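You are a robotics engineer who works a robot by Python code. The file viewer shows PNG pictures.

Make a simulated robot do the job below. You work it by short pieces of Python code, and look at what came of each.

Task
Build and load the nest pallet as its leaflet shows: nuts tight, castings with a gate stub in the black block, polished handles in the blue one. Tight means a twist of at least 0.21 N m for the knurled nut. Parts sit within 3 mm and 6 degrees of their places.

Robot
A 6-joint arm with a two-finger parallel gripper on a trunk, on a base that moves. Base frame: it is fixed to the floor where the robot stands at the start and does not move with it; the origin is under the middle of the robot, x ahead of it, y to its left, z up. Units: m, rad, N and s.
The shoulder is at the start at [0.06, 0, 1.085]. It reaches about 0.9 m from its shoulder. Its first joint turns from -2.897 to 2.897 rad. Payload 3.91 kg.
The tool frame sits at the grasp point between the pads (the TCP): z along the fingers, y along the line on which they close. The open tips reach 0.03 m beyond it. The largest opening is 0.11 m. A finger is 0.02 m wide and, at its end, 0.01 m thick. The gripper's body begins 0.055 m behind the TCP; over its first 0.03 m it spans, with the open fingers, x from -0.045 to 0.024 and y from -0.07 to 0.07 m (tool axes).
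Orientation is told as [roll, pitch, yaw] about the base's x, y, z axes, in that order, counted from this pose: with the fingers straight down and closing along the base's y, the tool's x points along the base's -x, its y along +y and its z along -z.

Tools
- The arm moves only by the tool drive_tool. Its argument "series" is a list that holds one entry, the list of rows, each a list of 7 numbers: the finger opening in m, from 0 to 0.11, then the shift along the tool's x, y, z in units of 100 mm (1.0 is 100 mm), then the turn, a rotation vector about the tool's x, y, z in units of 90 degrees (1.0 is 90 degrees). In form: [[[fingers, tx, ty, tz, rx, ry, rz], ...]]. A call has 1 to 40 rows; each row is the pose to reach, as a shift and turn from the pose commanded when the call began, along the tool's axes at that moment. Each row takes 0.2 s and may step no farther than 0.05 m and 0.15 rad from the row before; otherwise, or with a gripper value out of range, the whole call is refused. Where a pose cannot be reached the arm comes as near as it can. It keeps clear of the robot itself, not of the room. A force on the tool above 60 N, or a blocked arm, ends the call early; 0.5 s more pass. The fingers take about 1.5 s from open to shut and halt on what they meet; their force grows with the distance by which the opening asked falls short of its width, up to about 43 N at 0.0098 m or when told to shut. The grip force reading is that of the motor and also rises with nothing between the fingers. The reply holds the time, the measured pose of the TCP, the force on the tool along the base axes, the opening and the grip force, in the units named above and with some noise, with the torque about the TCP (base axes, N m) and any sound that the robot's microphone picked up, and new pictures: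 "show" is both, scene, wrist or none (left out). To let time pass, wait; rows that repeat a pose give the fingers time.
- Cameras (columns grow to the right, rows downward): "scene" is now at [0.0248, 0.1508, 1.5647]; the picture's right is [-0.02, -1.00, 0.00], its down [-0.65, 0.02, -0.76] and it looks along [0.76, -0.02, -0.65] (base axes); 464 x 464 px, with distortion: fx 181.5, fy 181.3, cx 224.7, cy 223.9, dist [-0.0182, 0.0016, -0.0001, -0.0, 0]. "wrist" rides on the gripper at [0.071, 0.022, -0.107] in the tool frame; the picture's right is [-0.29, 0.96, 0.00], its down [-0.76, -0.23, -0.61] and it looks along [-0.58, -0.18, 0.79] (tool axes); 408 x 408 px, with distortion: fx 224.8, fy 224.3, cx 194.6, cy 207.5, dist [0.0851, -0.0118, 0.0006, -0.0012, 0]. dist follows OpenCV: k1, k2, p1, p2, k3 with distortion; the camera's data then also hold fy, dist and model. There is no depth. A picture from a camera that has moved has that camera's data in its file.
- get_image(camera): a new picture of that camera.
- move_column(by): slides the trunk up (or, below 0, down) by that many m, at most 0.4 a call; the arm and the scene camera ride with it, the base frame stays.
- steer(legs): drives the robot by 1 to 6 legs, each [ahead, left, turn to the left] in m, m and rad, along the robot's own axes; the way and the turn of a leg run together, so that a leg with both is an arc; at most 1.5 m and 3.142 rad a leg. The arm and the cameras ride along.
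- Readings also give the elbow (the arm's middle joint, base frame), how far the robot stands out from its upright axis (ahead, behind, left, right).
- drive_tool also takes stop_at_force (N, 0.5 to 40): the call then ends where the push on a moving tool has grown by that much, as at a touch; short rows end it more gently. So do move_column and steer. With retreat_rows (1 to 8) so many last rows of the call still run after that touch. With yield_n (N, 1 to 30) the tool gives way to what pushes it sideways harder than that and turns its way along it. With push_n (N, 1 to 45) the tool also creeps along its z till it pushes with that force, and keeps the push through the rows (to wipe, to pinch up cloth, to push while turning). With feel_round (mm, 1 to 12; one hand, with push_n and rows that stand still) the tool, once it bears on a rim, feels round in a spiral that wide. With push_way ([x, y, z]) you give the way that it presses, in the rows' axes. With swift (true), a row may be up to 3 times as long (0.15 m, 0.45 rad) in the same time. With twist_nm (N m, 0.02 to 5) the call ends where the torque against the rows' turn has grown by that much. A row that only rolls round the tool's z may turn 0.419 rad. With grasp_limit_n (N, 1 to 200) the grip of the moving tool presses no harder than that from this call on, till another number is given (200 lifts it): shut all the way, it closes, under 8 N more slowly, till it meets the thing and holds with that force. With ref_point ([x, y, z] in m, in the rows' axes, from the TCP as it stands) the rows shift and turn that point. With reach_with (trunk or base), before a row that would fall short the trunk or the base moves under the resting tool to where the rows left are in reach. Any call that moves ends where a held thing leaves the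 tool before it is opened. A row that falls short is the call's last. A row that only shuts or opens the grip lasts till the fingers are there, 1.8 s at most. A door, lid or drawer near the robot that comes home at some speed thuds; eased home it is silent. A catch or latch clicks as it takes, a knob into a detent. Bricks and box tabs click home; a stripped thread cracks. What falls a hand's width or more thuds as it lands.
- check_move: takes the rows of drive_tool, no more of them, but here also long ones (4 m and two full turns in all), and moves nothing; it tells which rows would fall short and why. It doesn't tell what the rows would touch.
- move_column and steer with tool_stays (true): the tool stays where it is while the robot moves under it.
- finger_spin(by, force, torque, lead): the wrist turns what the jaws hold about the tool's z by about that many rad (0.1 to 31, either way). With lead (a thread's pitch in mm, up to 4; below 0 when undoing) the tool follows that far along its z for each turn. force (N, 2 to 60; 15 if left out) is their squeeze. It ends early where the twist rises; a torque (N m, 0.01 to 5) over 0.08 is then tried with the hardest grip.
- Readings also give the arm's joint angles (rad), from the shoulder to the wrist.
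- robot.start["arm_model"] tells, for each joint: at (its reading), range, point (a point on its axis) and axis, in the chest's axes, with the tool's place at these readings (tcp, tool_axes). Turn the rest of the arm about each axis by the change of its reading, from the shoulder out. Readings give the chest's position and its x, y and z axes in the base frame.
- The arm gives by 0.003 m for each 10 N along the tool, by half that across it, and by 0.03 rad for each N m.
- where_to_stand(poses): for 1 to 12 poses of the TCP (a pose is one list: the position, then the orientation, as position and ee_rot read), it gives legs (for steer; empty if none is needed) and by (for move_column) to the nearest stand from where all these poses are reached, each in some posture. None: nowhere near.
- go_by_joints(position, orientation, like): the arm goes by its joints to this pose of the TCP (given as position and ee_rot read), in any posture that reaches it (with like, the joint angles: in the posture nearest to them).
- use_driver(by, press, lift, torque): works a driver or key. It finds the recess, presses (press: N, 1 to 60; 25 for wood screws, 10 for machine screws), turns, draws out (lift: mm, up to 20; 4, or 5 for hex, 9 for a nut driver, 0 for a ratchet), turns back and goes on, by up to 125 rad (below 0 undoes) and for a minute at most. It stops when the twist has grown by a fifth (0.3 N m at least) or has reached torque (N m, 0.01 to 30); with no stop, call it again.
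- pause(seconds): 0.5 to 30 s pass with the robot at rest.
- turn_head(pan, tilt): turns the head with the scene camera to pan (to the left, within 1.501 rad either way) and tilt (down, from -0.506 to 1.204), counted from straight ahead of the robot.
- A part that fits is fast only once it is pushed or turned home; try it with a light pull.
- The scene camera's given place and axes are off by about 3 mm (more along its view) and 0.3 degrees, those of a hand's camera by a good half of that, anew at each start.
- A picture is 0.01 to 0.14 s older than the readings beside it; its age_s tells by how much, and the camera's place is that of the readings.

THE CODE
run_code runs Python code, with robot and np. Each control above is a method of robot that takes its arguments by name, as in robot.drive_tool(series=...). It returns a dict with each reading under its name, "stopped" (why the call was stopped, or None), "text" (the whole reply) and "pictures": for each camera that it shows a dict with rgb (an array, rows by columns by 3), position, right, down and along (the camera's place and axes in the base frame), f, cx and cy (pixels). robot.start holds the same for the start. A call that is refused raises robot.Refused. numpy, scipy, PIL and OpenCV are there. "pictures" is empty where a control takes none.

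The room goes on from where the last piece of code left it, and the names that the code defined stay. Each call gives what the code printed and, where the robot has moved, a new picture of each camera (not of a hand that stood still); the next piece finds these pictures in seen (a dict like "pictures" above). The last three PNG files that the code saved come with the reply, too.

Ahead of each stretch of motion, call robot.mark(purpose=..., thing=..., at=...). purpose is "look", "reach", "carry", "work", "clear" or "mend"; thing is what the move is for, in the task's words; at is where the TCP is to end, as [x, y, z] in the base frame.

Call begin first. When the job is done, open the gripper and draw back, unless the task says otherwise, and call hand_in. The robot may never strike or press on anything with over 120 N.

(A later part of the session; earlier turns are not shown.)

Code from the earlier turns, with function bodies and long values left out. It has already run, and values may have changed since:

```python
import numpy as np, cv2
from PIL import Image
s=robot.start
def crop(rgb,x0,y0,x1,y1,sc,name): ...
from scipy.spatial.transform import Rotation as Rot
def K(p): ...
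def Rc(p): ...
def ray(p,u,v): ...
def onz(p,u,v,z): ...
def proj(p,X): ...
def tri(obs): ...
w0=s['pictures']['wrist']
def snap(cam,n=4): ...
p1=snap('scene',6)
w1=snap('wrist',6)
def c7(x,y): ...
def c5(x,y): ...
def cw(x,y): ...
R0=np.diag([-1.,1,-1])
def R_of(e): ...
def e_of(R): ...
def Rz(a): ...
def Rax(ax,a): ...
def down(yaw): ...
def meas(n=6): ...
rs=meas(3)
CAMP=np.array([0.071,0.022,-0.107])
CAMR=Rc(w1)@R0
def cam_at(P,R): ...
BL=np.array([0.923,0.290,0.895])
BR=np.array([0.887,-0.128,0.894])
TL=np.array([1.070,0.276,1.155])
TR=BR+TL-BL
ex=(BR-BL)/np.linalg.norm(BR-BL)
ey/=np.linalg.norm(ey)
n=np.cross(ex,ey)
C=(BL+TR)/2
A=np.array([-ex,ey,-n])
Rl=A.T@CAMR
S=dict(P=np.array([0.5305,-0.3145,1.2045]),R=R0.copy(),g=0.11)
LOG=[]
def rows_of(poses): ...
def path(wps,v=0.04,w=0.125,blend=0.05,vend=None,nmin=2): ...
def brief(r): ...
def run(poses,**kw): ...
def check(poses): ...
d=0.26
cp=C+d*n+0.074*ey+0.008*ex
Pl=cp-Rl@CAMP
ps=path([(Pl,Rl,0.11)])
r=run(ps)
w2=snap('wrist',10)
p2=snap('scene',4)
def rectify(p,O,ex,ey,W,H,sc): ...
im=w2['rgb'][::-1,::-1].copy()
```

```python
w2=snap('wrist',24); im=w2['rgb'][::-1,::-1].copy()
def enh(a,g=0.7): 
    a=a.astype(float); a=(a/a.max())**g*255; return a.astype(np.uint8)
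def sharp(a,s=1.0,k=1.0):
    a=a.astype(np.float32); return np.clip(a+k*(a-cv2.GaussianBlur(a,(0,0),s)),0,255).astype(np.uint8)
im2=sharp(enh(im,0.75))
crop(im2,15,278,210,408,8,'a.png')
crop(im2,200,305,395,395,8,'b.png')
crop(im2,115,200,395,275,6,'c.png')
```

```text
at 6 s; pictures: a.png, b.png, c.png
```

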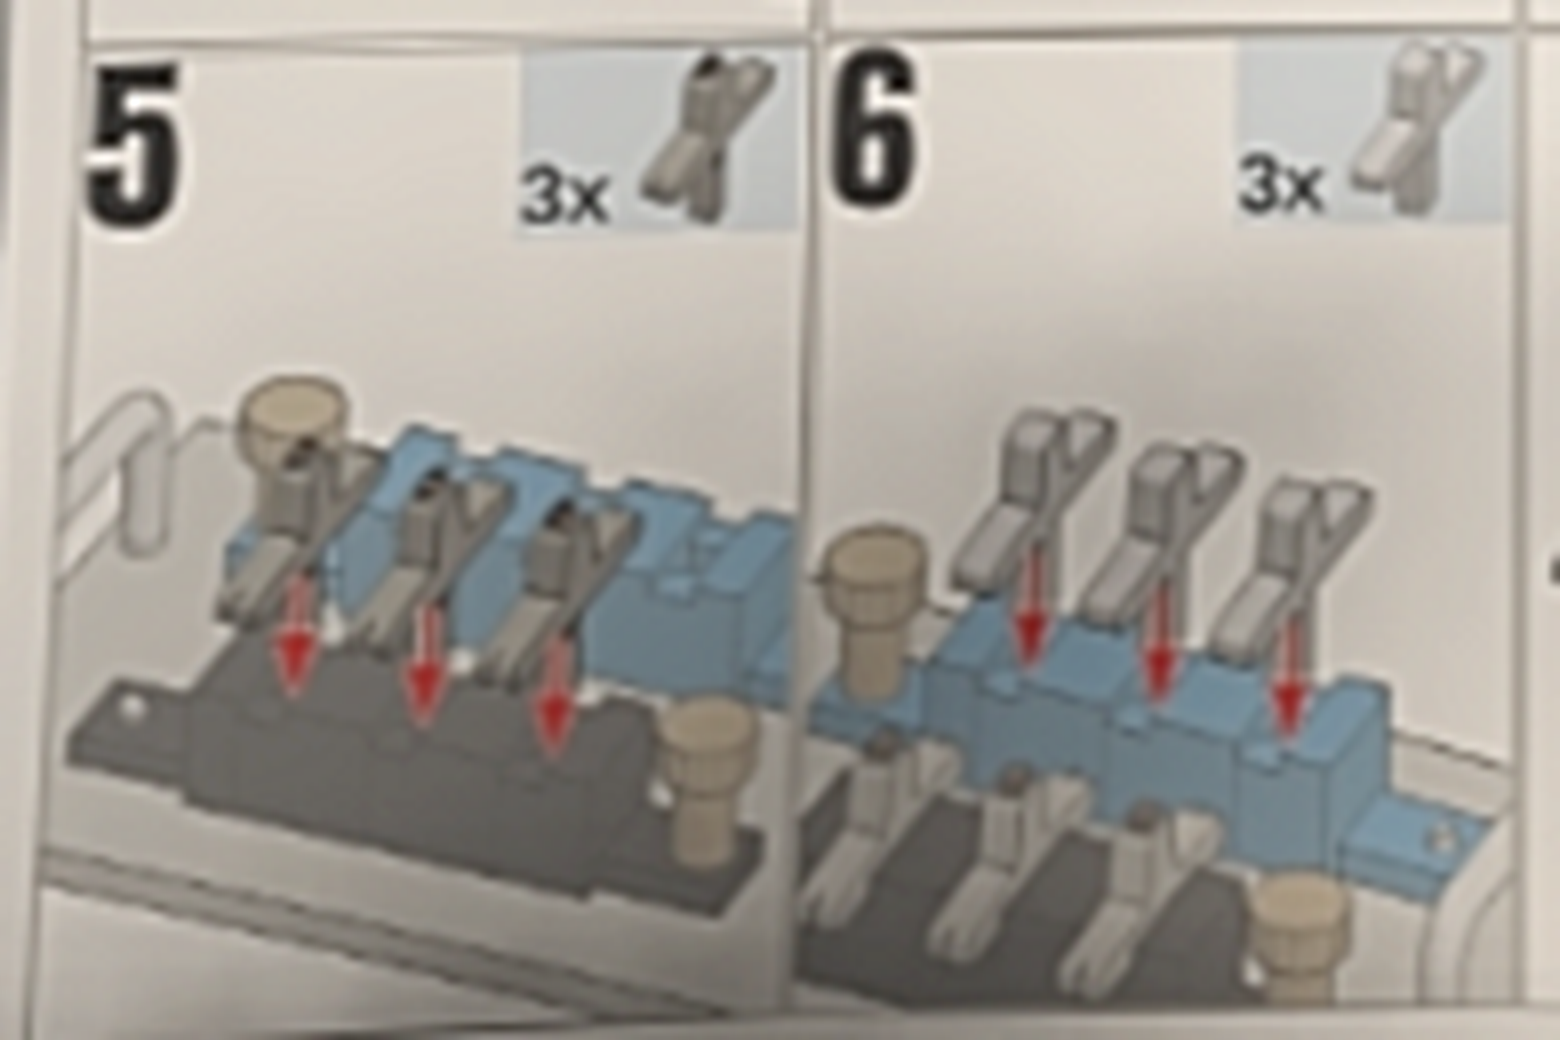

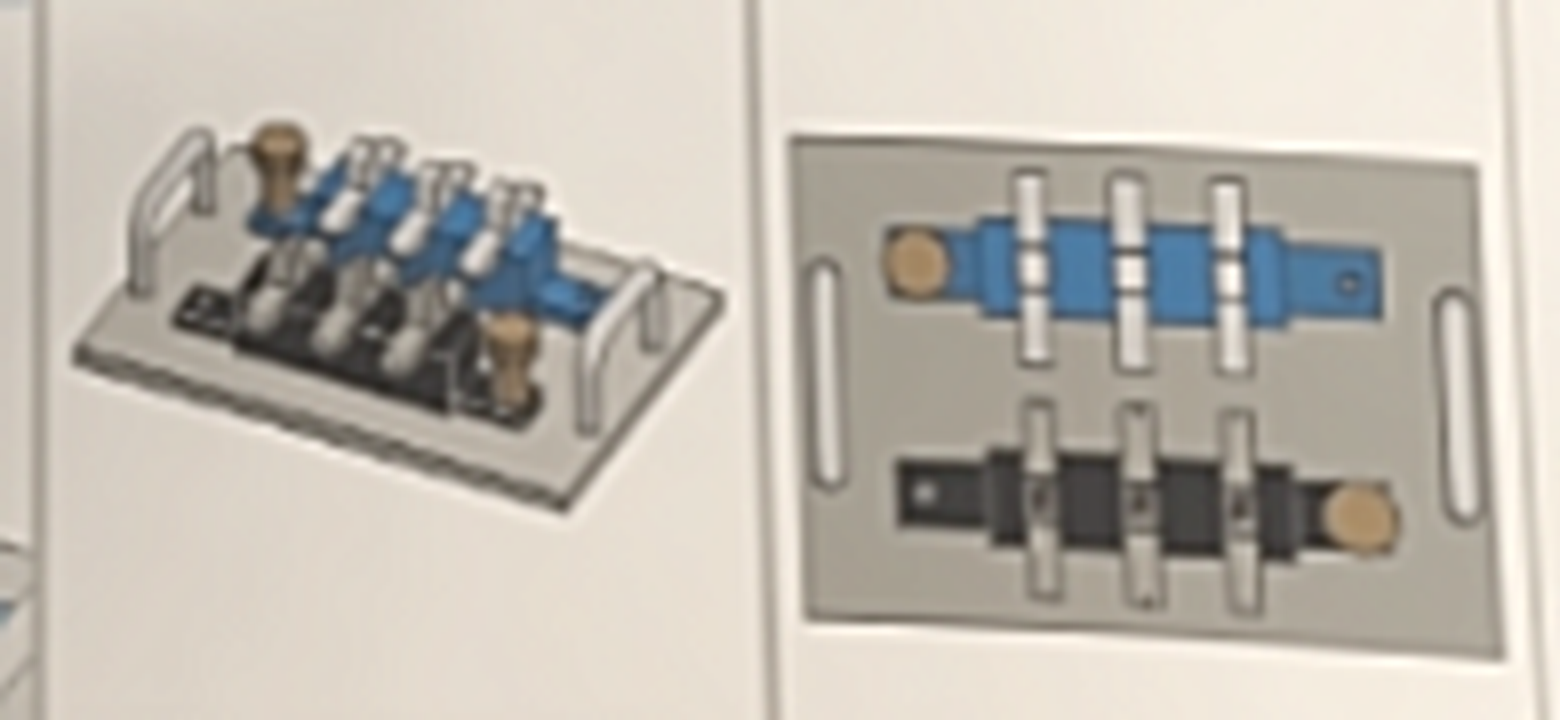

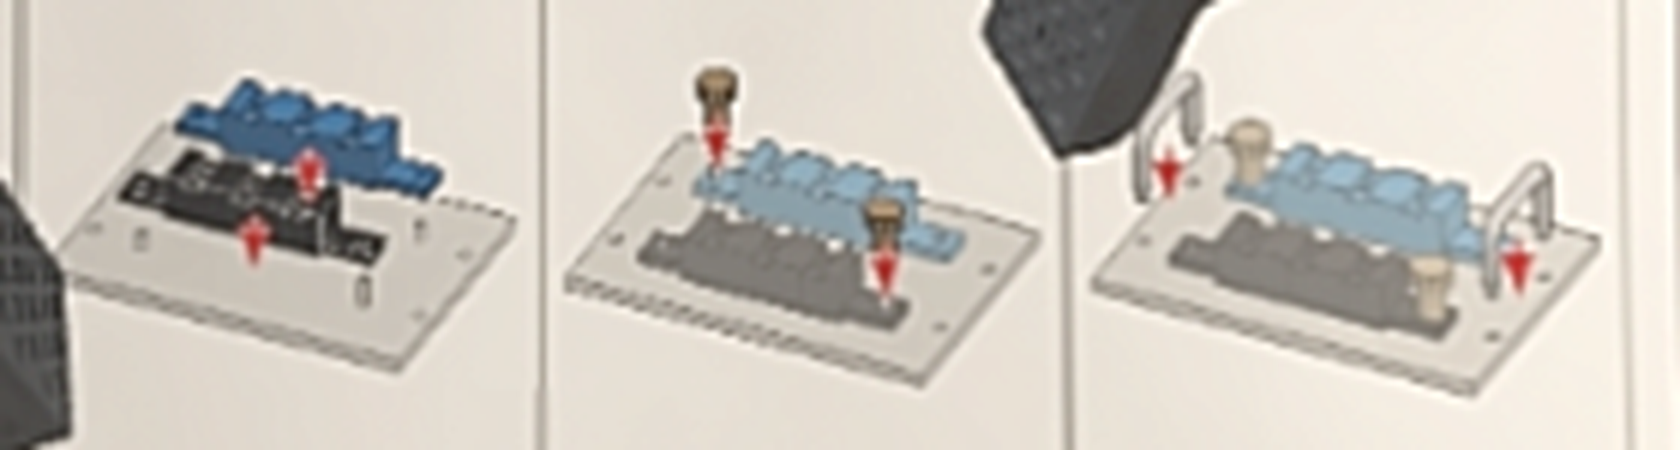

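```python
for nme,a,z in[('blk LF',(160,556),.885),('blk RF',(438,566),.885),('blk hole L',(178,541),.895),('blk body FL',(208,566),.885),('blk body FR',(380,576),.885),('top BL',(214,499),.92),('top BR',(385,506),.92),
  ('blue near hole',(840,683),.895),('blue near end',(836,708),.885),('blue far top',(848,480),.92),('postBL',(215,720),.897),('postBR',(503,735),.897),('postFL',(183,857),.897),('postFR',(500,880),.897),('hBL',(151,724),.897),('hFL',(117,849),.897),('hBR',(569,746),.897),('hFR',(571,868),.897)]:
    print(nme,onz(p1,*c7(*a),z).round(3))
crop(p2['rgb'],190,135,290,225,10,'a.png')
crop(p2['rgb'],320,225,464,340,8,'b.png')
```

```text
blk LF [0.87  0.301 0.885]
blk RF [0.856 0.104 0.885]
blk hole L [0.875 0.288 0.895]
blk body FL [0.86  0.266 0.885]
blk body FR [0.848 0.145 0.885]
top BL [0.892 0.261 0.92 ]
top BR [0.882 0.141 0.92 ]
blue near hole [ 0.743 -0.15   0.895]
blue near end [ 0.732 -0.146  0.885]
blue far top [ 0.899 -0.19   0.92 ]
postBL [0.724 0.243 0.897]
postBR [0.709 0.066 0.897]
postFL [0.634 0.251 0.897]
postFR [0.616 0.073 0.897]
hBL [0.722 0.282 0.897]
hFL [0.639 0.289 0.897]
hBR [0.701 0.027 0.897]
hFR [0.622 0.033 0.897]
at 6 s; pictures: a.png, b.png
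```

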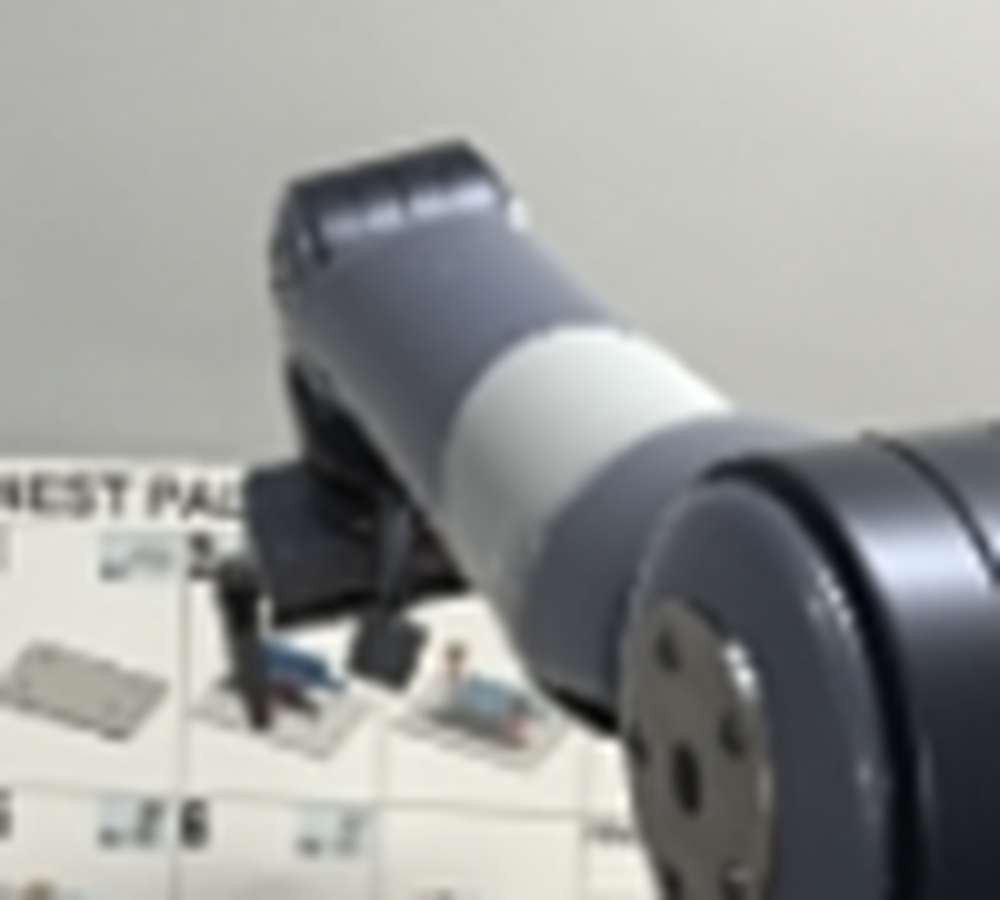

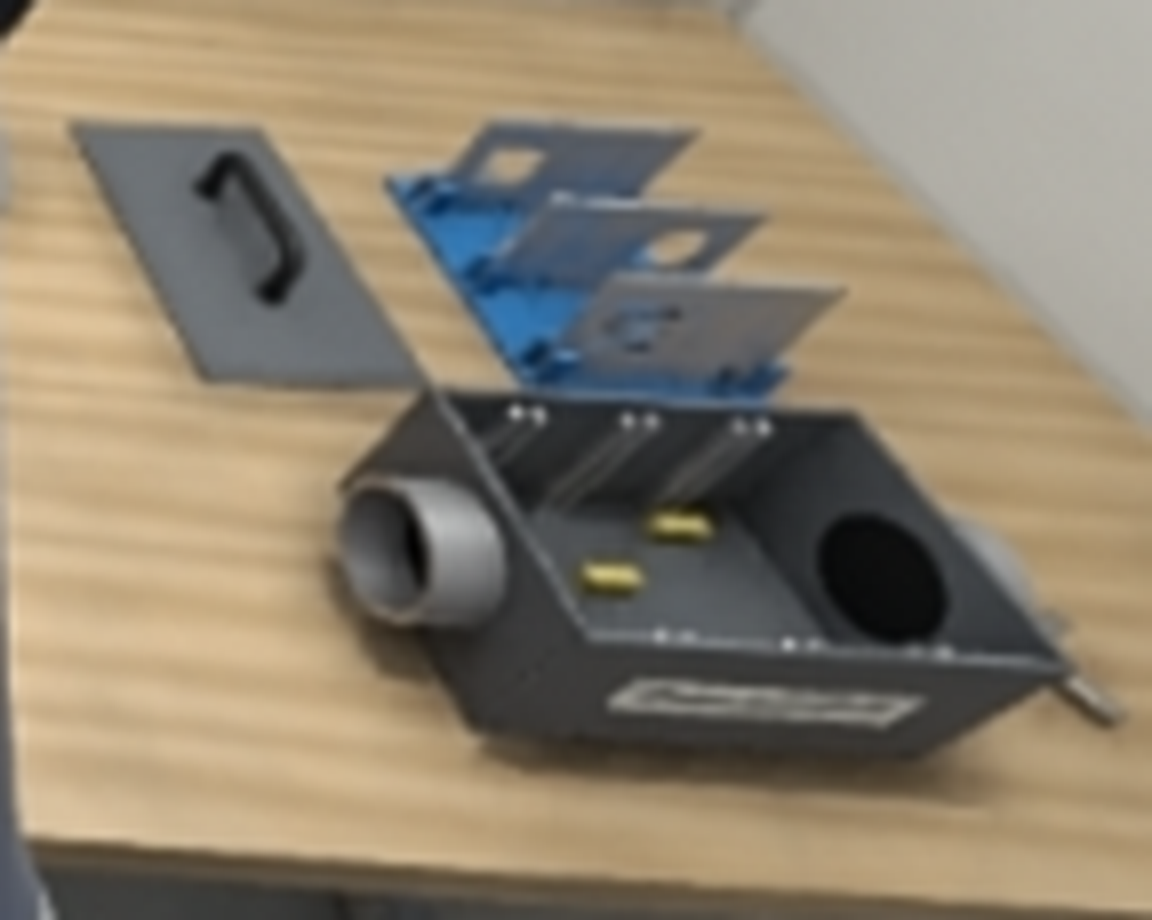

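```python
robot.mark(purpose="reach",thing="black block",at=[0.873,0.203,0.925])
ps=path([([0.862,0.165,1.01],down(86),0.08)])
r=run(ps)
w3=snap('wrist',10)
print(w3['position'],S['P']+S['R']@CAMP, S['R'].T@(w3['position']-S['P']))
crop(enh(w3['rgb'],0.6),60,0,408,260,4,'a.png')
```

```text
t 9.3 stop None P [0.8616, 0.1657, 1.0095] e [0.0, 0.004, 1.508] F [0.2, -0.4, 0.4] T [0.0, 0.01, 0.03] w 0.0799 gf 0.0 q [-0.356, 0.951, 0.0, 0.846, -0.003, 1.344, -1.148]
  > joints allow a turn about the tool's z of: [4.014, -1.745]
  err mm [-0.4  0.7 -0.5] deg [-0.23  0.02  0.4 ]
[0.837  0.0943 1.117 ] [0.83510088 0.09570759 1.117     ] [ 0.07227169  0.02000732 -0.107     ]
at 9 s; pictures: scene, wrist, a.png
```

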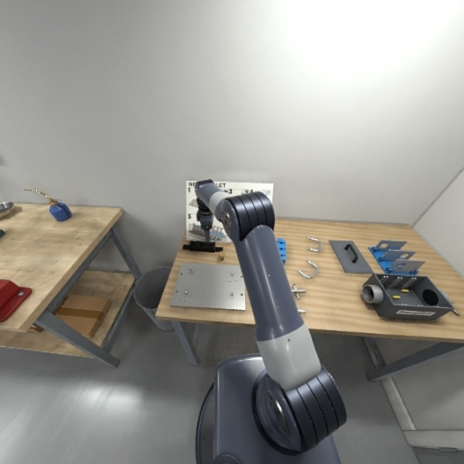

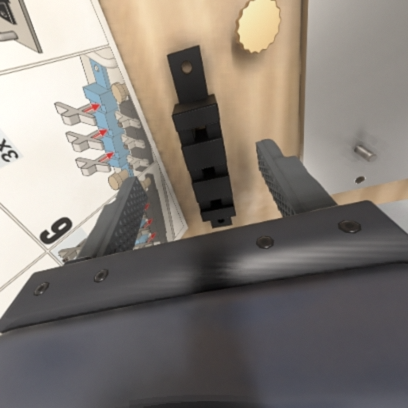

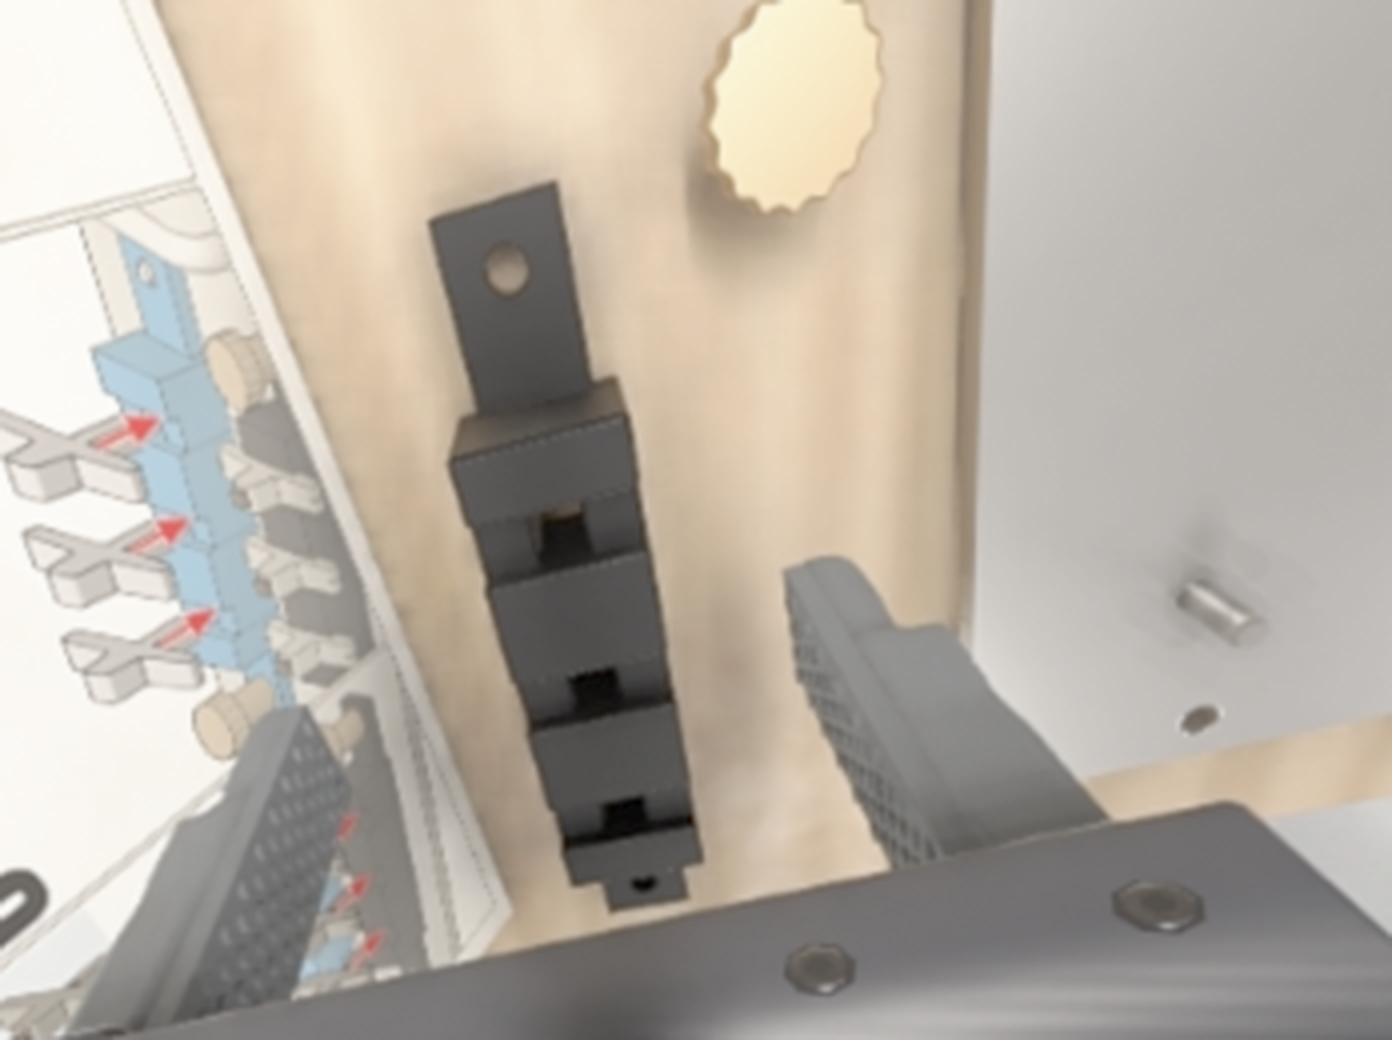

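```python
from scipy.optimize import least_squares
def cr(x0,y0,sc): return lambda x,y:(x0+(x+.5)/sc-.5,y0+(y+.5)/sc-.5)
c=cr(60,0,4)
# block frame: a along (toward far end), b across (toward picture right), h up
def blkpts(g):
    Lt,Wt,Ht,Lb,Wb,Hb,Lh=g
    return dict(tnL=(-Lt,-Wt,Ht),tnR=(-Lt,Wt,Ht),hn=(-Lh,0,Ht),jL=(-Lb,-Wt,Ht),jR=(-Lb,Wt,Ht),bnL=(-Lb,-Wb,0),bnR=(-Lb,Wb,0),TnL=(-Lb,-Wb,Hb),TnR=(-Lb,Wb,Hb),TfL=(Lb,-Wb,Hb),TfR=(Lb,Wb,Hb),tfL=(Lt,-Wt,Ht),tfR=(Lt,Wt,Ht),hf=(Lh,0,Ht))
ob3=dict(tnL=(430,219),tnR=(556,182),hn=(507,268),jL=(478,414),jR=(590,385),bnL=(459,417),bnR=(616,378),TnL=(448,462),TnR=(630,416),TfL=(573,885),TfR=(703,862),tfL=(611,912),tfR=(689,899),hf=(643,883))
def fitblk(zt):
    def f(x):
        B=blkpts(x[3:]); R=Rz(x[2])
        return np.concatenate([proj(w3,np.array([x[0],x[1],zt])+R@B[k])[0]-c(*v) for k,v in ob3.items()])
    o=least_squares(f,[.87,.2,86,.1,.013,.01,.06,.018,.035,.088]); return o.x,o.fun
for zt in(.878,.883,.888):
    x,e=fitblk(zt); print(zt,x.round(4),np.abs(e).max().round(2))
print(tri([(w3,*c(1198,719)),(p1,*c7(151,724))]),tri([(w3,*c(507,268)),(p1,*c7(420,549))]),tri([(w3,*c(643,883)),(p1,*c7(178,541))]))
print(onz(w3,*c(512,912),.883),onz(w3,*c(160,0),.883))
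```

```text
0.878 [8.6330e-01 2.0280e-01 8.3074e+01 1.0110e-01 1.3500e-02 6.1000e-03
 6.2400e-02 1.9500e-02 3.5000e-02 8.9600e-02] 1.15
0.883 [8.6280e-01 2.0060e-01 8.3074e+01 9.9000e-02 1.3300e-02 5.9000e-03
 6.1100e-02 1.9100e-02 3.4200e-02 8.7700e-02] 1.15
0.888 [8.6220e-01 1.9830e-01 8.3074e+01 9.6900e-02 1.3000e-02 5.8000e-03
 5.9800e-02 1.8700e-02 3.3500e-02 8.5900e-02] 1.15
(array([0.71784666, 0.27852459, 0.90008595]), [array([-0.6,  3.1]), array([0.6, 0.5])]) (array([0.85100311, 0.11417276, 0.90881923]), [array([0.8, 3.4]), array([0.5, 0.1])]) (array([0.87402108, 0.28630601, 0.89430378]), [array([-0.3,  1.4]), array([0.2, 0.3])])
[0.92161397 0.29065267 0.883     ] [0.89760869 0.05532544 0.883     ]
at 9 s; pictures: none, as the robot has not moved
```

```python
CAMP=np.array([0.0715,0.0207,-0.1063])
x,_=fitblk(.883); B=blkpts(x[3:]); Rb=Rz(x[2]); Cb=np.array([x[0],x[1],.883])
for off in(0,.008,.015,.02):
    P=Cb+Rb@[-off,0,0.040]; q=cam_at(P,down(x[2]))
    print(off,proj(q,[Cb+Rb@B[k] for k in('hn','tnL','tnR','TfL','hf')]).round().tolist())
```

```text
0 [[139.0, -2.0], [97.0, -27.0], [156.0, -55.0], [195.0, 262.0], [223.0, 251.0]]
0.008 [[147.0, 22.0], [108.0, -0.0], [164.0, -25.0], [198.0, 268.0], [225.0, 257.0]]
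0.015 [[153.0, 41.0], [116.0, 21.0], [170.0, -2.0], [200.0, 274.0], [227.0, 262.0]]
0.02 [[157.0, 54.0], [122.0, 35.0], [174.0, 13.0], [202.0, 277.0], [228.0, 265.0]]
at 9 s; pictures: none, as the robot has not moved
```

```python
Pg=Cb+Rb@[-0.015,0,0.041]; Rg=down(x[2])
robot.mark(purpose="reach",thing="black block",at=Pg.tolist())
ps=path([(Pg+[0,0,0.04],Rg,0.062),(Pg,Rg,0.056)],v=0.03,blend=0.03)
r=run(ps)
w4=snap('wrist',8)
B3=np.array([Cb+Rb@B[k] for k in B]); print(dict(zip(B,proj(w4,B3).round(1).tolist())))
crop(enh(w4['rgb'],0.6),60,0,408,260,4,'a.png')
```

```text
t 10.8 stop None P [0.8603, 0.1861, 0.9225] e [-0.003, 0.002, 1.448] F [0.3, -0.9, -0.1] T [-0.03, -0.01, 0.01] w 0.0562 gf 0.1 q [-0.391, 1.075, 0.0, 0.887, -0.003, 1.178, -1.058]
  > joints allow a turn about the tool's z of: [4.014, -1.92]
  err mm [-0.7  0.4 -1.5] deg [-0.13 -0.16 -0.11]
{'tnL': [117.0, 21.9], 'tnR': [170.0, -0.6], 'hn': [153.2, 42.0], 'jL': [151.1, 107.2], 'jR': [194.8, 92.6], 'bnL': [143.6, 107.6], 'bnR': [204.6, 86.9], 'TnL': [131.2, 126.0], 'TnR': [206.9, 101.6], 'TfL': [200.3, 273.3], 'TfR': [247.8, 264.7], 'tfL': [216.0, 270.9], 'tfR': [242.5, 266.2], 'hf': [226.7, 261.4]}
at 11 s; pictures: scene, wrist, a.png
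```

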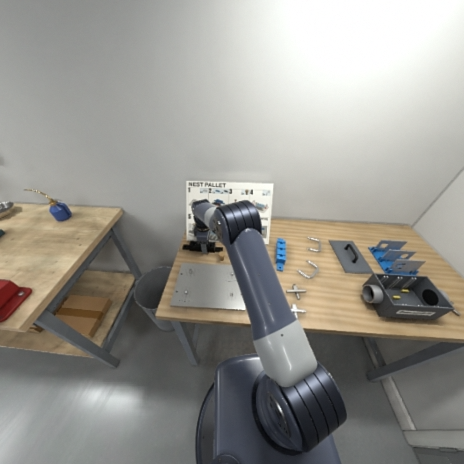

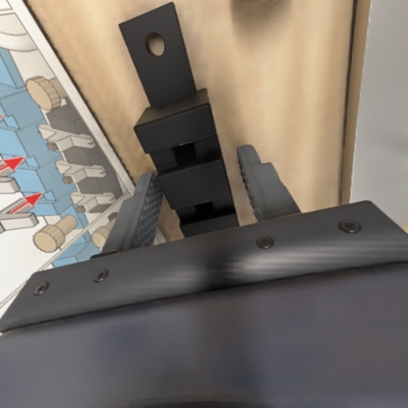

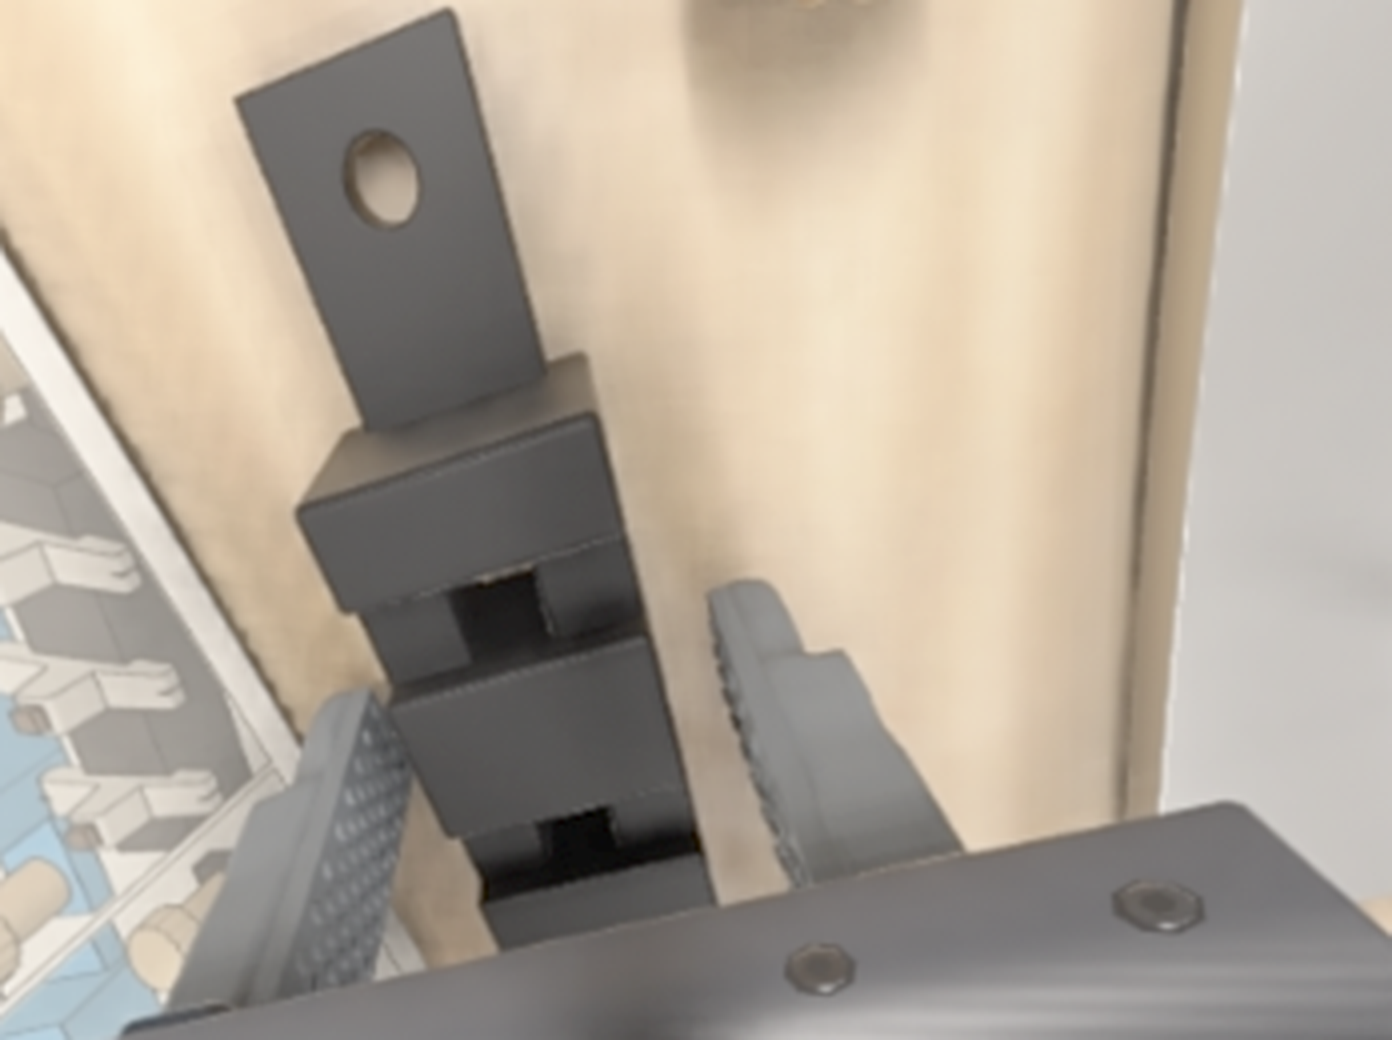

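```python
ob4=dict(tnL=(235,99),tnR=(454,8),hn=(383,178),jL=(363,432),jR=(547,373),bnL=(345,433),bnR=(585,351),TnL=(296,512),TnR=(596,413))
def f(x):
    B=blkpts(x[4:]); R=Rz(x[3])
    return np.concatenate([proj(w,x[:3]+R@B[k])[0]-c(*v) for w,ob in((w3,ob3),(w4,ob4)) for k,v in ob.items()])
o=least_squares(f,[.87,.2,.883,86,.1,.013,.01,.06,.018,.035,.088]); np.set_printoptions(suppress=True,precision=4,linewidth=160)
print(o.x,o.fun.round(1)); xb=o.x
print('cam in cmd',S['R'].T@(w4['position']-S['P']))
for nme,a3,a4 in[('slot0 near L',(466,528),(342,612)),('slot0 near R',(638,487),(626,531)),('slot0 far L',(487,590),(388,705)),('slot0 far R',(649,549),(646,636)),('slot1 near L',(516,686),(448,838))]:
    X,e=tri([(w3,*c(*a3)),(w4,*c(*a4))]); print(nme,Rz(xb[3]).T@(X-xb[:3]),e)
r=run([(S['P'],S['R'],0.0)])
w5=snap('wrist',8); crop(enh(w5['rgb'],0.6),60,0,408,260,4,'a.png')
```

```text
[ 0.8635  0.2037  0.875  83.0691  0.1018  0.0142  0.0072  0.0626  0.0198  0.037   0.09  ] [-0.7  0.5  0.6 -0.3 -0.   0.2  0.4  1.6  1.4  1.1  0.1  0.5  0.3 -0.4 -0.2  0.  -0.4 -0.3 -0.4  0.7  0.1  0.6 -0.5 -0.1  0.1 -0.4  0.1 -0.8  0.3 -0.1 -0.4
 -0.1 -0.2 -0.2  1.6  0.3  0.2  0.1 -0.4 -0.3 -0.4 -0.1 -0.5 -0.9 -0.6 -0.3]
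cam in cmd [ 0.0716  0.0214 -0.1061]
slot0 near L [-0.0483 -0.0198  0.0374] [array([0. , 0.1]), array([-0.1, -0.1])]
slot0 near R [-0.045   0.0199  0.0287] [array([0.4, 0.3]), array([-0.6, -0.4])]
slot0 far L [-0.034  -0.0188  0.0394] [array([0.1, 0.1]), array([-0.1, -0.1])]
slot0 far R [-0.0373  0.0195  0.0467] [array([0.3, 0.1]), array([-0.5, -0.1])]
slot1 near L [-0.0092 -0.0185  0.0408] [array([-0.1, -0.1]), array([0.2, 0.2])]
t 11.6 stop None P [0.8605, 0.1859, 0.9221] e [-0.002, 0.004, 1.448] F [-0.4, 1.0, 1.0] T [0.2, -0.03, 0.07] w 0.0394 gf 43.4 q [-0.389, 1.077, 0.0, 0.883, -0.005, 1.182, -1.058]
  > mean force: [-0.15, 0.09, 0.28]
  > joints allow a turn about the tool's z of: [4.014, -1.92]
  err mm [-0.5  0.2 -1.9] deg [-0.24 -0.09 -0.11]
at 12 s; pictures: scene, wrist, a.png
```

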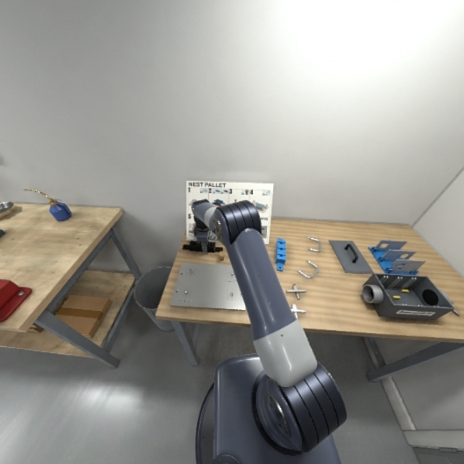

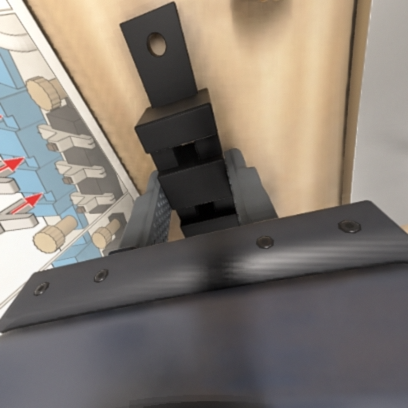

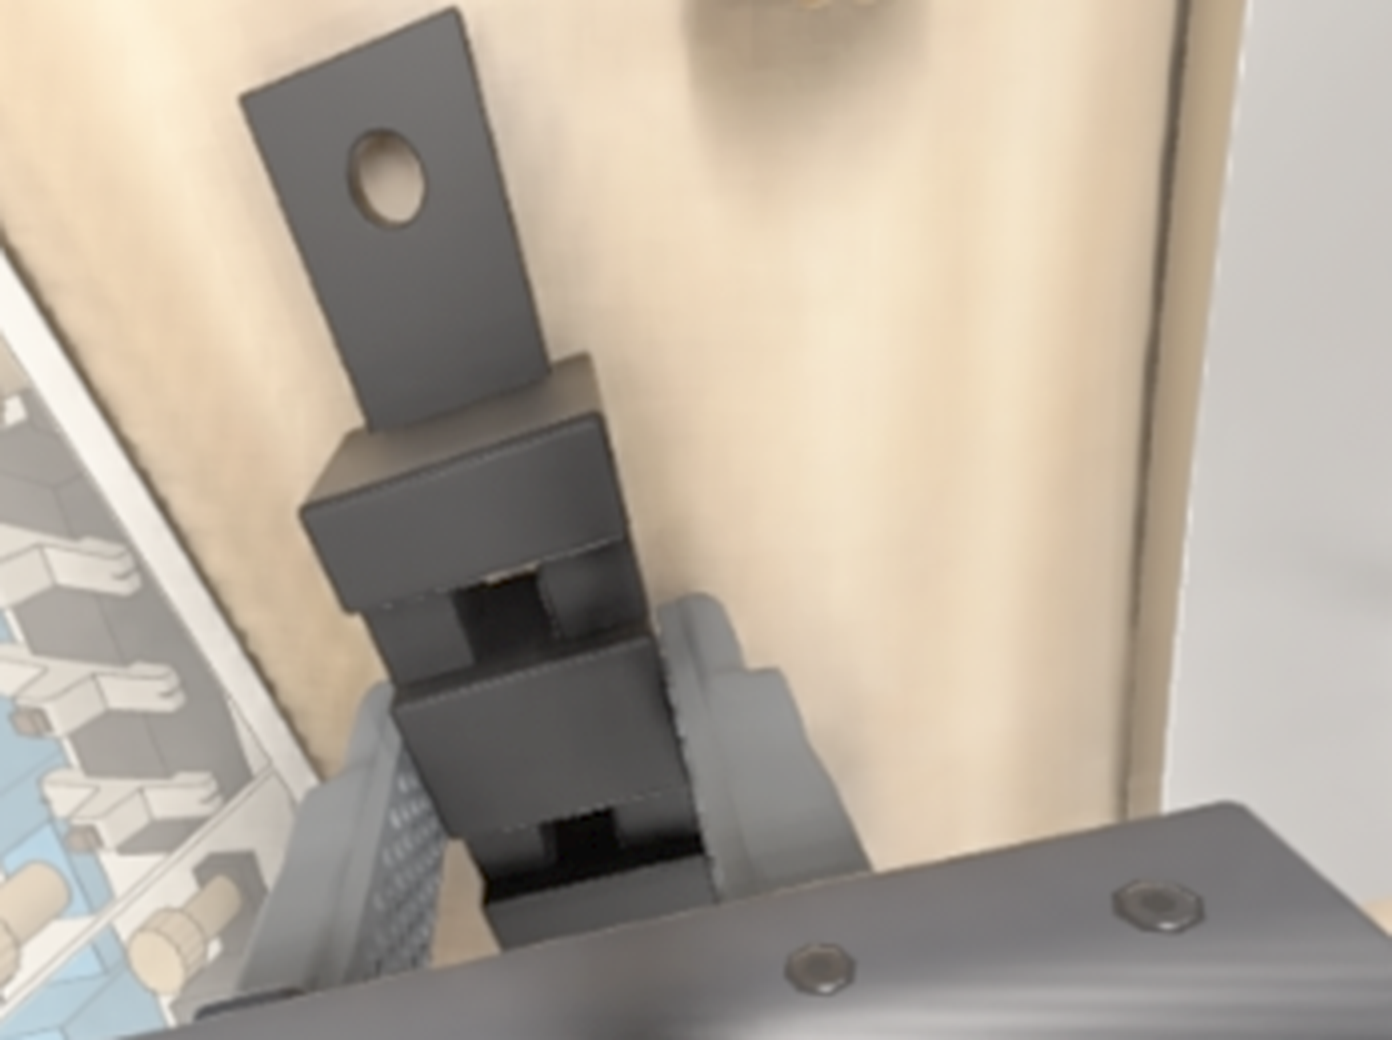

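```python
ZT=0.875; ZP=0.886
posts={k:onz(p1,*c7(*a),ZP) for k,a in dict(BL=(215,720),BR=(503,735),FL=(183,857),FR=(500,880),hBL=(151,724),hFL=(117,849),hBR=(569,746),hFR=(571,868)).items()}
print(posts); print('w3 hBL',onz(w3,*c(1198,719),ZP),'BL',onz(w3,*c(1192,596),ZP), 'edge',onz(w3,*c(992,0),ZP),onz(w3,*c(975,640),ZP),onz(w4,*c(1243,0),ZP),onz(w4,*c(1160,800),ZP))
sh=onz(w3,*c(1198,719),ZP)-posts['hBL']; posts={k:v+sh for k,v in posts.items()}
im=cv2.resize(enh(w5['rgb'],.6),None,fx=2,fy=2)
for col,P in(((255,0,0),[0.665,0.135,0.985]),((0,200,0),[0.675,0.11,0.99]),((0,0,255),[0.65,0.12,0.985])):
    q=cam_at(np.array(P),down(85))
    for k,v in posts.items():
        a,b=proj(q,[v,v+[0,0,0.0 if k[0]=='h' else .02]])*2
        cv2.line(im,tuple(int(t) for t in a),tuple(int(t) for t in b),col,5); cv2.putText(im,k,tuple(int(t) for t in a),0,.5,col)
Image.fromarray(im).save('a.png')
```

```text
{'BL': array([0.7319, 0.2456, 0.886 ]), 'BR': array([0.7167, 0.0658, 0.886 ]), 'FL': array([0.6398, 0.2531, 0.886 ]), 'FR': array([0.6217, 0.0724, 0.886 ]), 'hBL': array([0.7298, 0.2853, 0.886 ]), 'hFL': array([0.6456, 0.2918, 0.886 ]), 'hBR': array([0.7078, 0.0256, 0.886 ]), 'hFR': array([0.6279, 0.0317, 0.886 ])}
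w3 hBL [0.7097 0.2863 0.886 ] BL [0.7133 0.2457 0.886 ] edge [0.7552 0.1092 0.886 ] [0.7649 0.2386 0.886 ] [0.7561 0.1418 0.886 ] [0.7653 0.2581 0.886 ]
at 12 s; pictures: a.png
```

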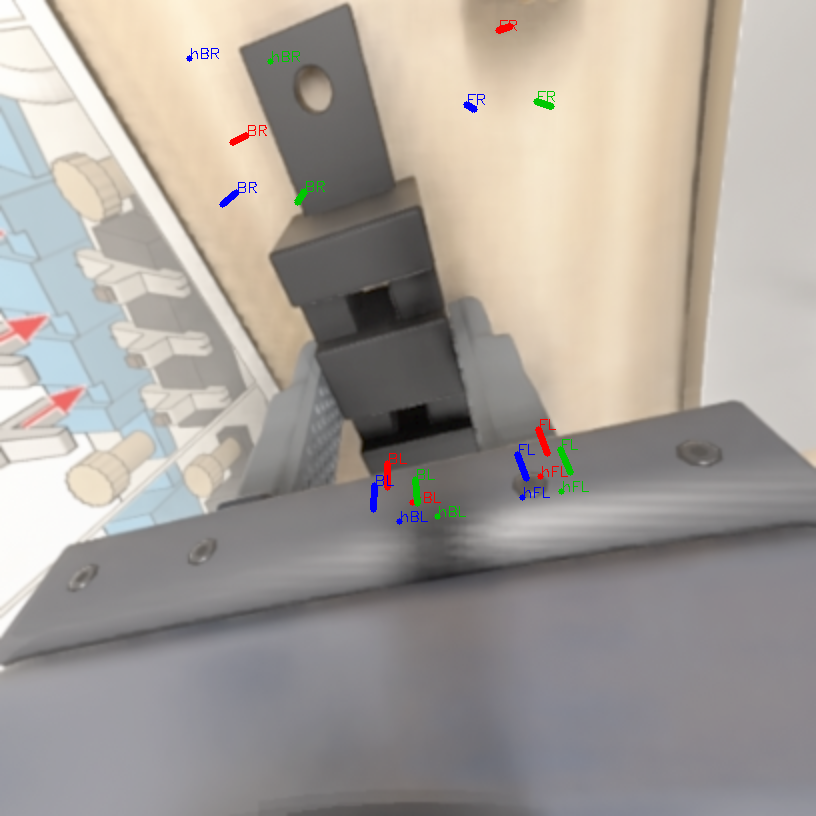

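```python
P1=np.array([0.735,0.135,1.015]); q=cam_at(P1,down(85))
print({k:proj(q,v+[0.002,0,0.006])[0].round().tolist() for k,v in posts.items()})
robot.mark(purpose="carry",thing="black block",at=[0.615,0.147,0.94])
ps=path([(S['P']+[-0.005,0,0.085],S['R'],0),(P1,down(85),0)],v=0.035,blend=0.04)
r=run(ps)
w6=snap('wrist',10); crop(enh(w6['rgb'],0.8),60,0,408,260,4,'a.png')
print('cam in cmd',S['R'].T@(w6['position']-S['P']))
```

```text
{'BL': [244.0, 204.0], 'BR': [206.0, 24.0], 'FL': [323.0, 185.0], 'FR': [345.0, -40.0], 'hBL': [252.0, 225.0], 'hFL': [320.0, 211.0], 'hBR': [198.0, -63.0], 'hFR': [335.0, -136.0]}
t 13.7 stop None P [0.7356, 0.1346, 1.0147] e [0.004, 0.004, 1.476] F [0.5, -0.7, -2.2] T [-0.03, 0.0, -0.02] w 0.0394 gf 43.2 q [-0.393, 0.614, 0.0, 1.428, -0.003, 1.105, -1.086]
  > joints allow a turn about the tool's z of: [4.014, -1.92]
  err mm [ 0.6 -0.4 -0.3] deg [-0.21  0.25 -0.43]
cam in cmd [ 0.0725  0.0213 -0.1074]
at 14 s; pictures: scene, wrist, a.png
```

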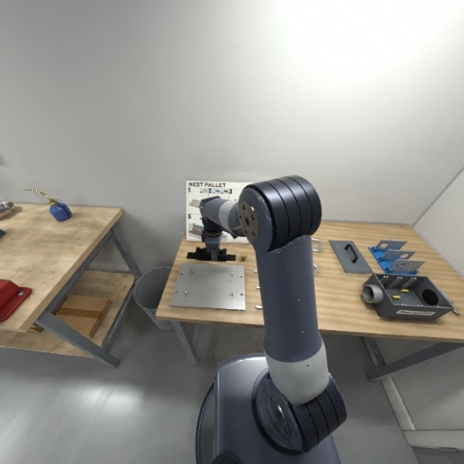

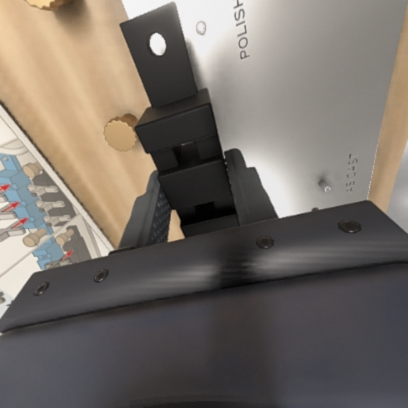

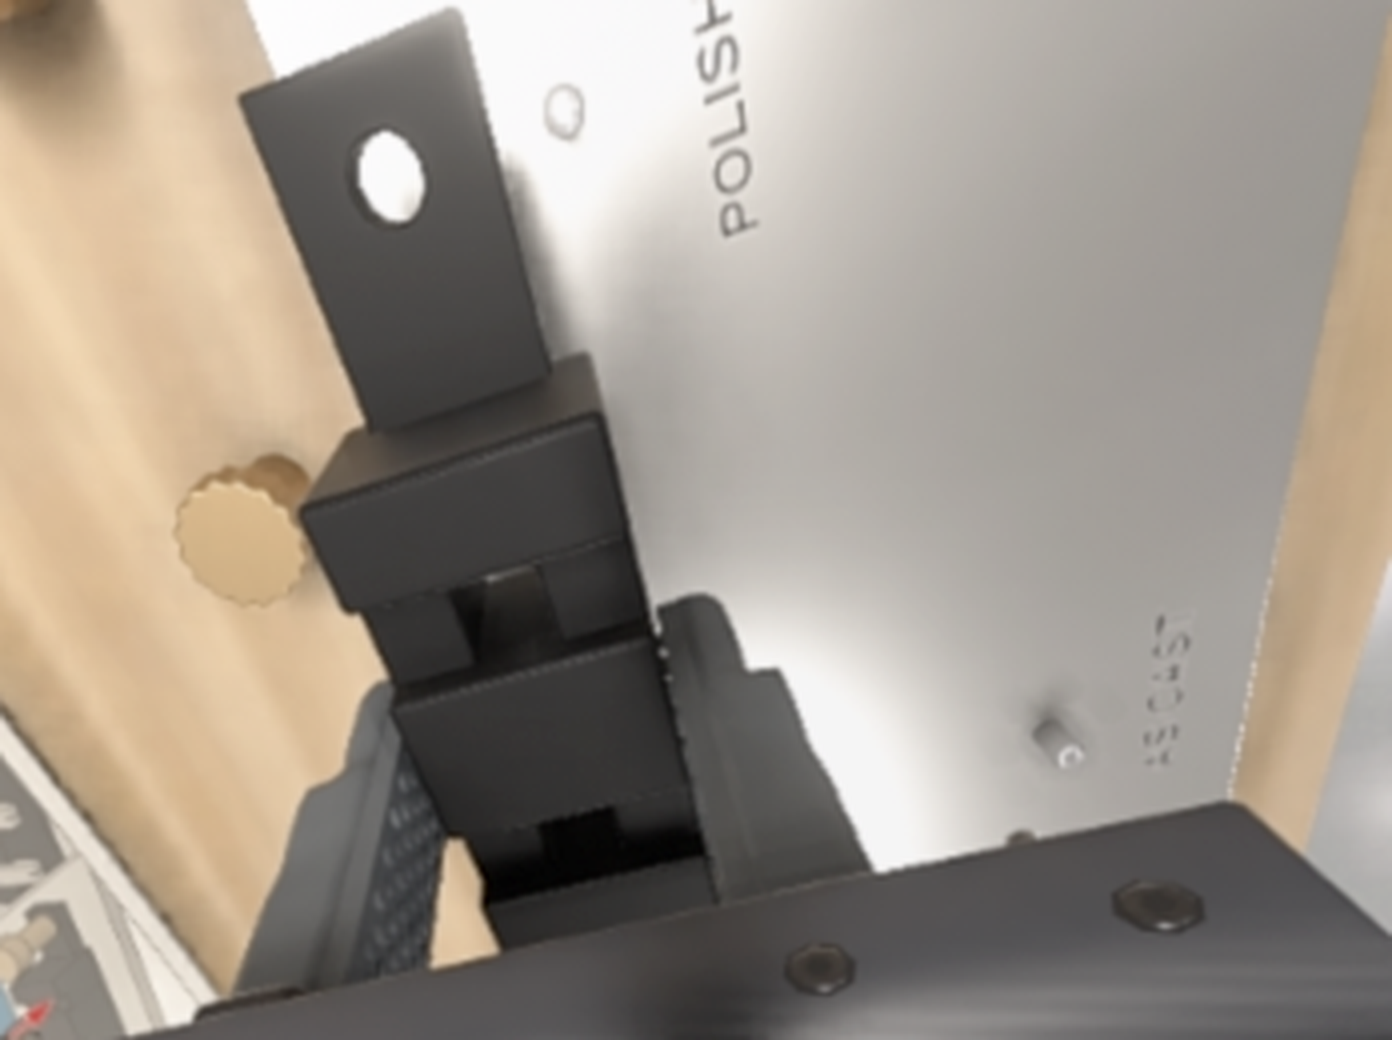

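```python
def edge_pts(p,a,b,n=25,half=4,ch=None,sign=0):
    """subpixel strongest edge across the segment a-b"""
    from scipy.ndimage import map_coordinates,gaussian_filter1d
    I=p['rgb'].astype(float); I=I.mean(2) if ch is None else I@np.array(ch,float)
    a=np.array(a,float);b=np.array(b,float);t=(b-a)/np.linalg.norm(b-a);nn=np.array([-t[1],t[0]]);out=[]
    ss=np.arange(-half,half+.01,.1)
    for k in np.linspace(0,1,n):
        m=a+(b-a)*k; pr=0
        for dt in(-1,0,1):
            q=m+dt*t+ss[:,None]*nn; pr=pr+map_coordinates(I,[q[:,1],q[:,0]],order=1,mode='nearest')
        g=gaussian_filter1d(pr,6,order=1); g=np.abs(g) if sign==0 else g*sign
        out.append(m+nn*ss[np.argmax(g)])
    return np.array(out)
def line_on(p,pts,z):
    X=np.array([onz(p,*u,z) for u in pts])[:,:2]; m=X.mean(0); _,_,V=np.linalg.svd(X-m); d=V[0]*np.sign(V[0][1] if abs(V[0][1])>abs(V[0][0]) else V[0][0])
    return m,np.degrees(np.arctan2(d[1],d[0])),np.std((X-m)@V[1])*1000
fe=edge_pts(w6,c(1385,40),c(1240,750),ch=[1,0,-1])
be3=edge_pts(w3,c(992,10),c(975,620),half=2.5); be4=edge_pts(w4,c(1243,10),c(1161,790),half=3); be6=edge_pts(w6,c(245,6),c(272,68),n=5,half=3,ch=[1,0,-1])
for z in(.885,.890,.895):
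    print(z,'front',line_on(w6,fe,z),'back3',line_on(w3,be3,z),'back4',line_on(w4,be4,z),'back6',line_on(w6,be6,z)[0])
    print('  BR',onz(w6,*c(565,112),z+.006),'FL',onz(w6,*c(1048,732),z),'BL',onz(w3,*c(1192,596),z))
print('nut1',tri([(w3,*c(794,92)),(w6,*c(243,538))]))
crop(w6['rgb'],305,165,345,205,20,'a.png'); crop(w6['rgb'],182,8,222,48,20,'b.png'); crop(w3['rgb'],345,135,385,190,20,'c.png')
```

```text
0.885 front (array([0.5616, 0.1871]), np.float64(85.43004683965376), np.float64(0.07765879892636808)) back3 (array([0.759, 0.164]), np.float64(85.3942201911165), np.float64(0.09195872115265444)) back4 (array([0.7594, 0.1901]), np.float64(85.36903364304845), np.float64(0.05930559765927723)) back6 [0.7517 0.0336]
  BR [0.7013 0.0649 0.891 ] FL [0.6193 0.2537 0.885 ] BL [0.7128 0.2464 0.885 ]
0.89 front (array([0.5647, 0.1845]), np.float64(85.43004683965377), np.float64(0.07602318816549378)) back3 (array([0.7607, 0.1625]), np.float64(85.39422019111655), np.float64(0.08997685216229978)) back4 (array([0.7619, 0.1876]), np.float64(85.36903364304843), np.float64(0.05726198643737724)) back6 [0.7508 0.0342]
  BR [0.7014 0.0649 0.896 ] FL [0.6212 0.2497 0.89  ] BL [0.7155 0.2431 0.89  ]
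0.895 front (array([0.5678, 0.1819]), np.float64(85.43004683965378), np.float64(0.07438757740461878)) back3 (array([0.7623, 0.161 ]), np.float64(85.39422019111653), np.float64(0.08799498317193592)) back4 (array([0.7644, 0.1851]), np.float64(85.36903364304843), np.float64(0.05521837521548614)) back6 [0.7499 0.0349]
  BR [0.7015 0.0649 0.901 ] FL [0.623  0.2457 0.895 ] BL [0.7181 0.2398 0.895 ]
nut1 (array([0.7964, 0.1062, 0.9155]), [array([-0.1, -0.3]), array([0.1, 0.1])])
at 14 s; pictures: a.png, b.png, c.png
```

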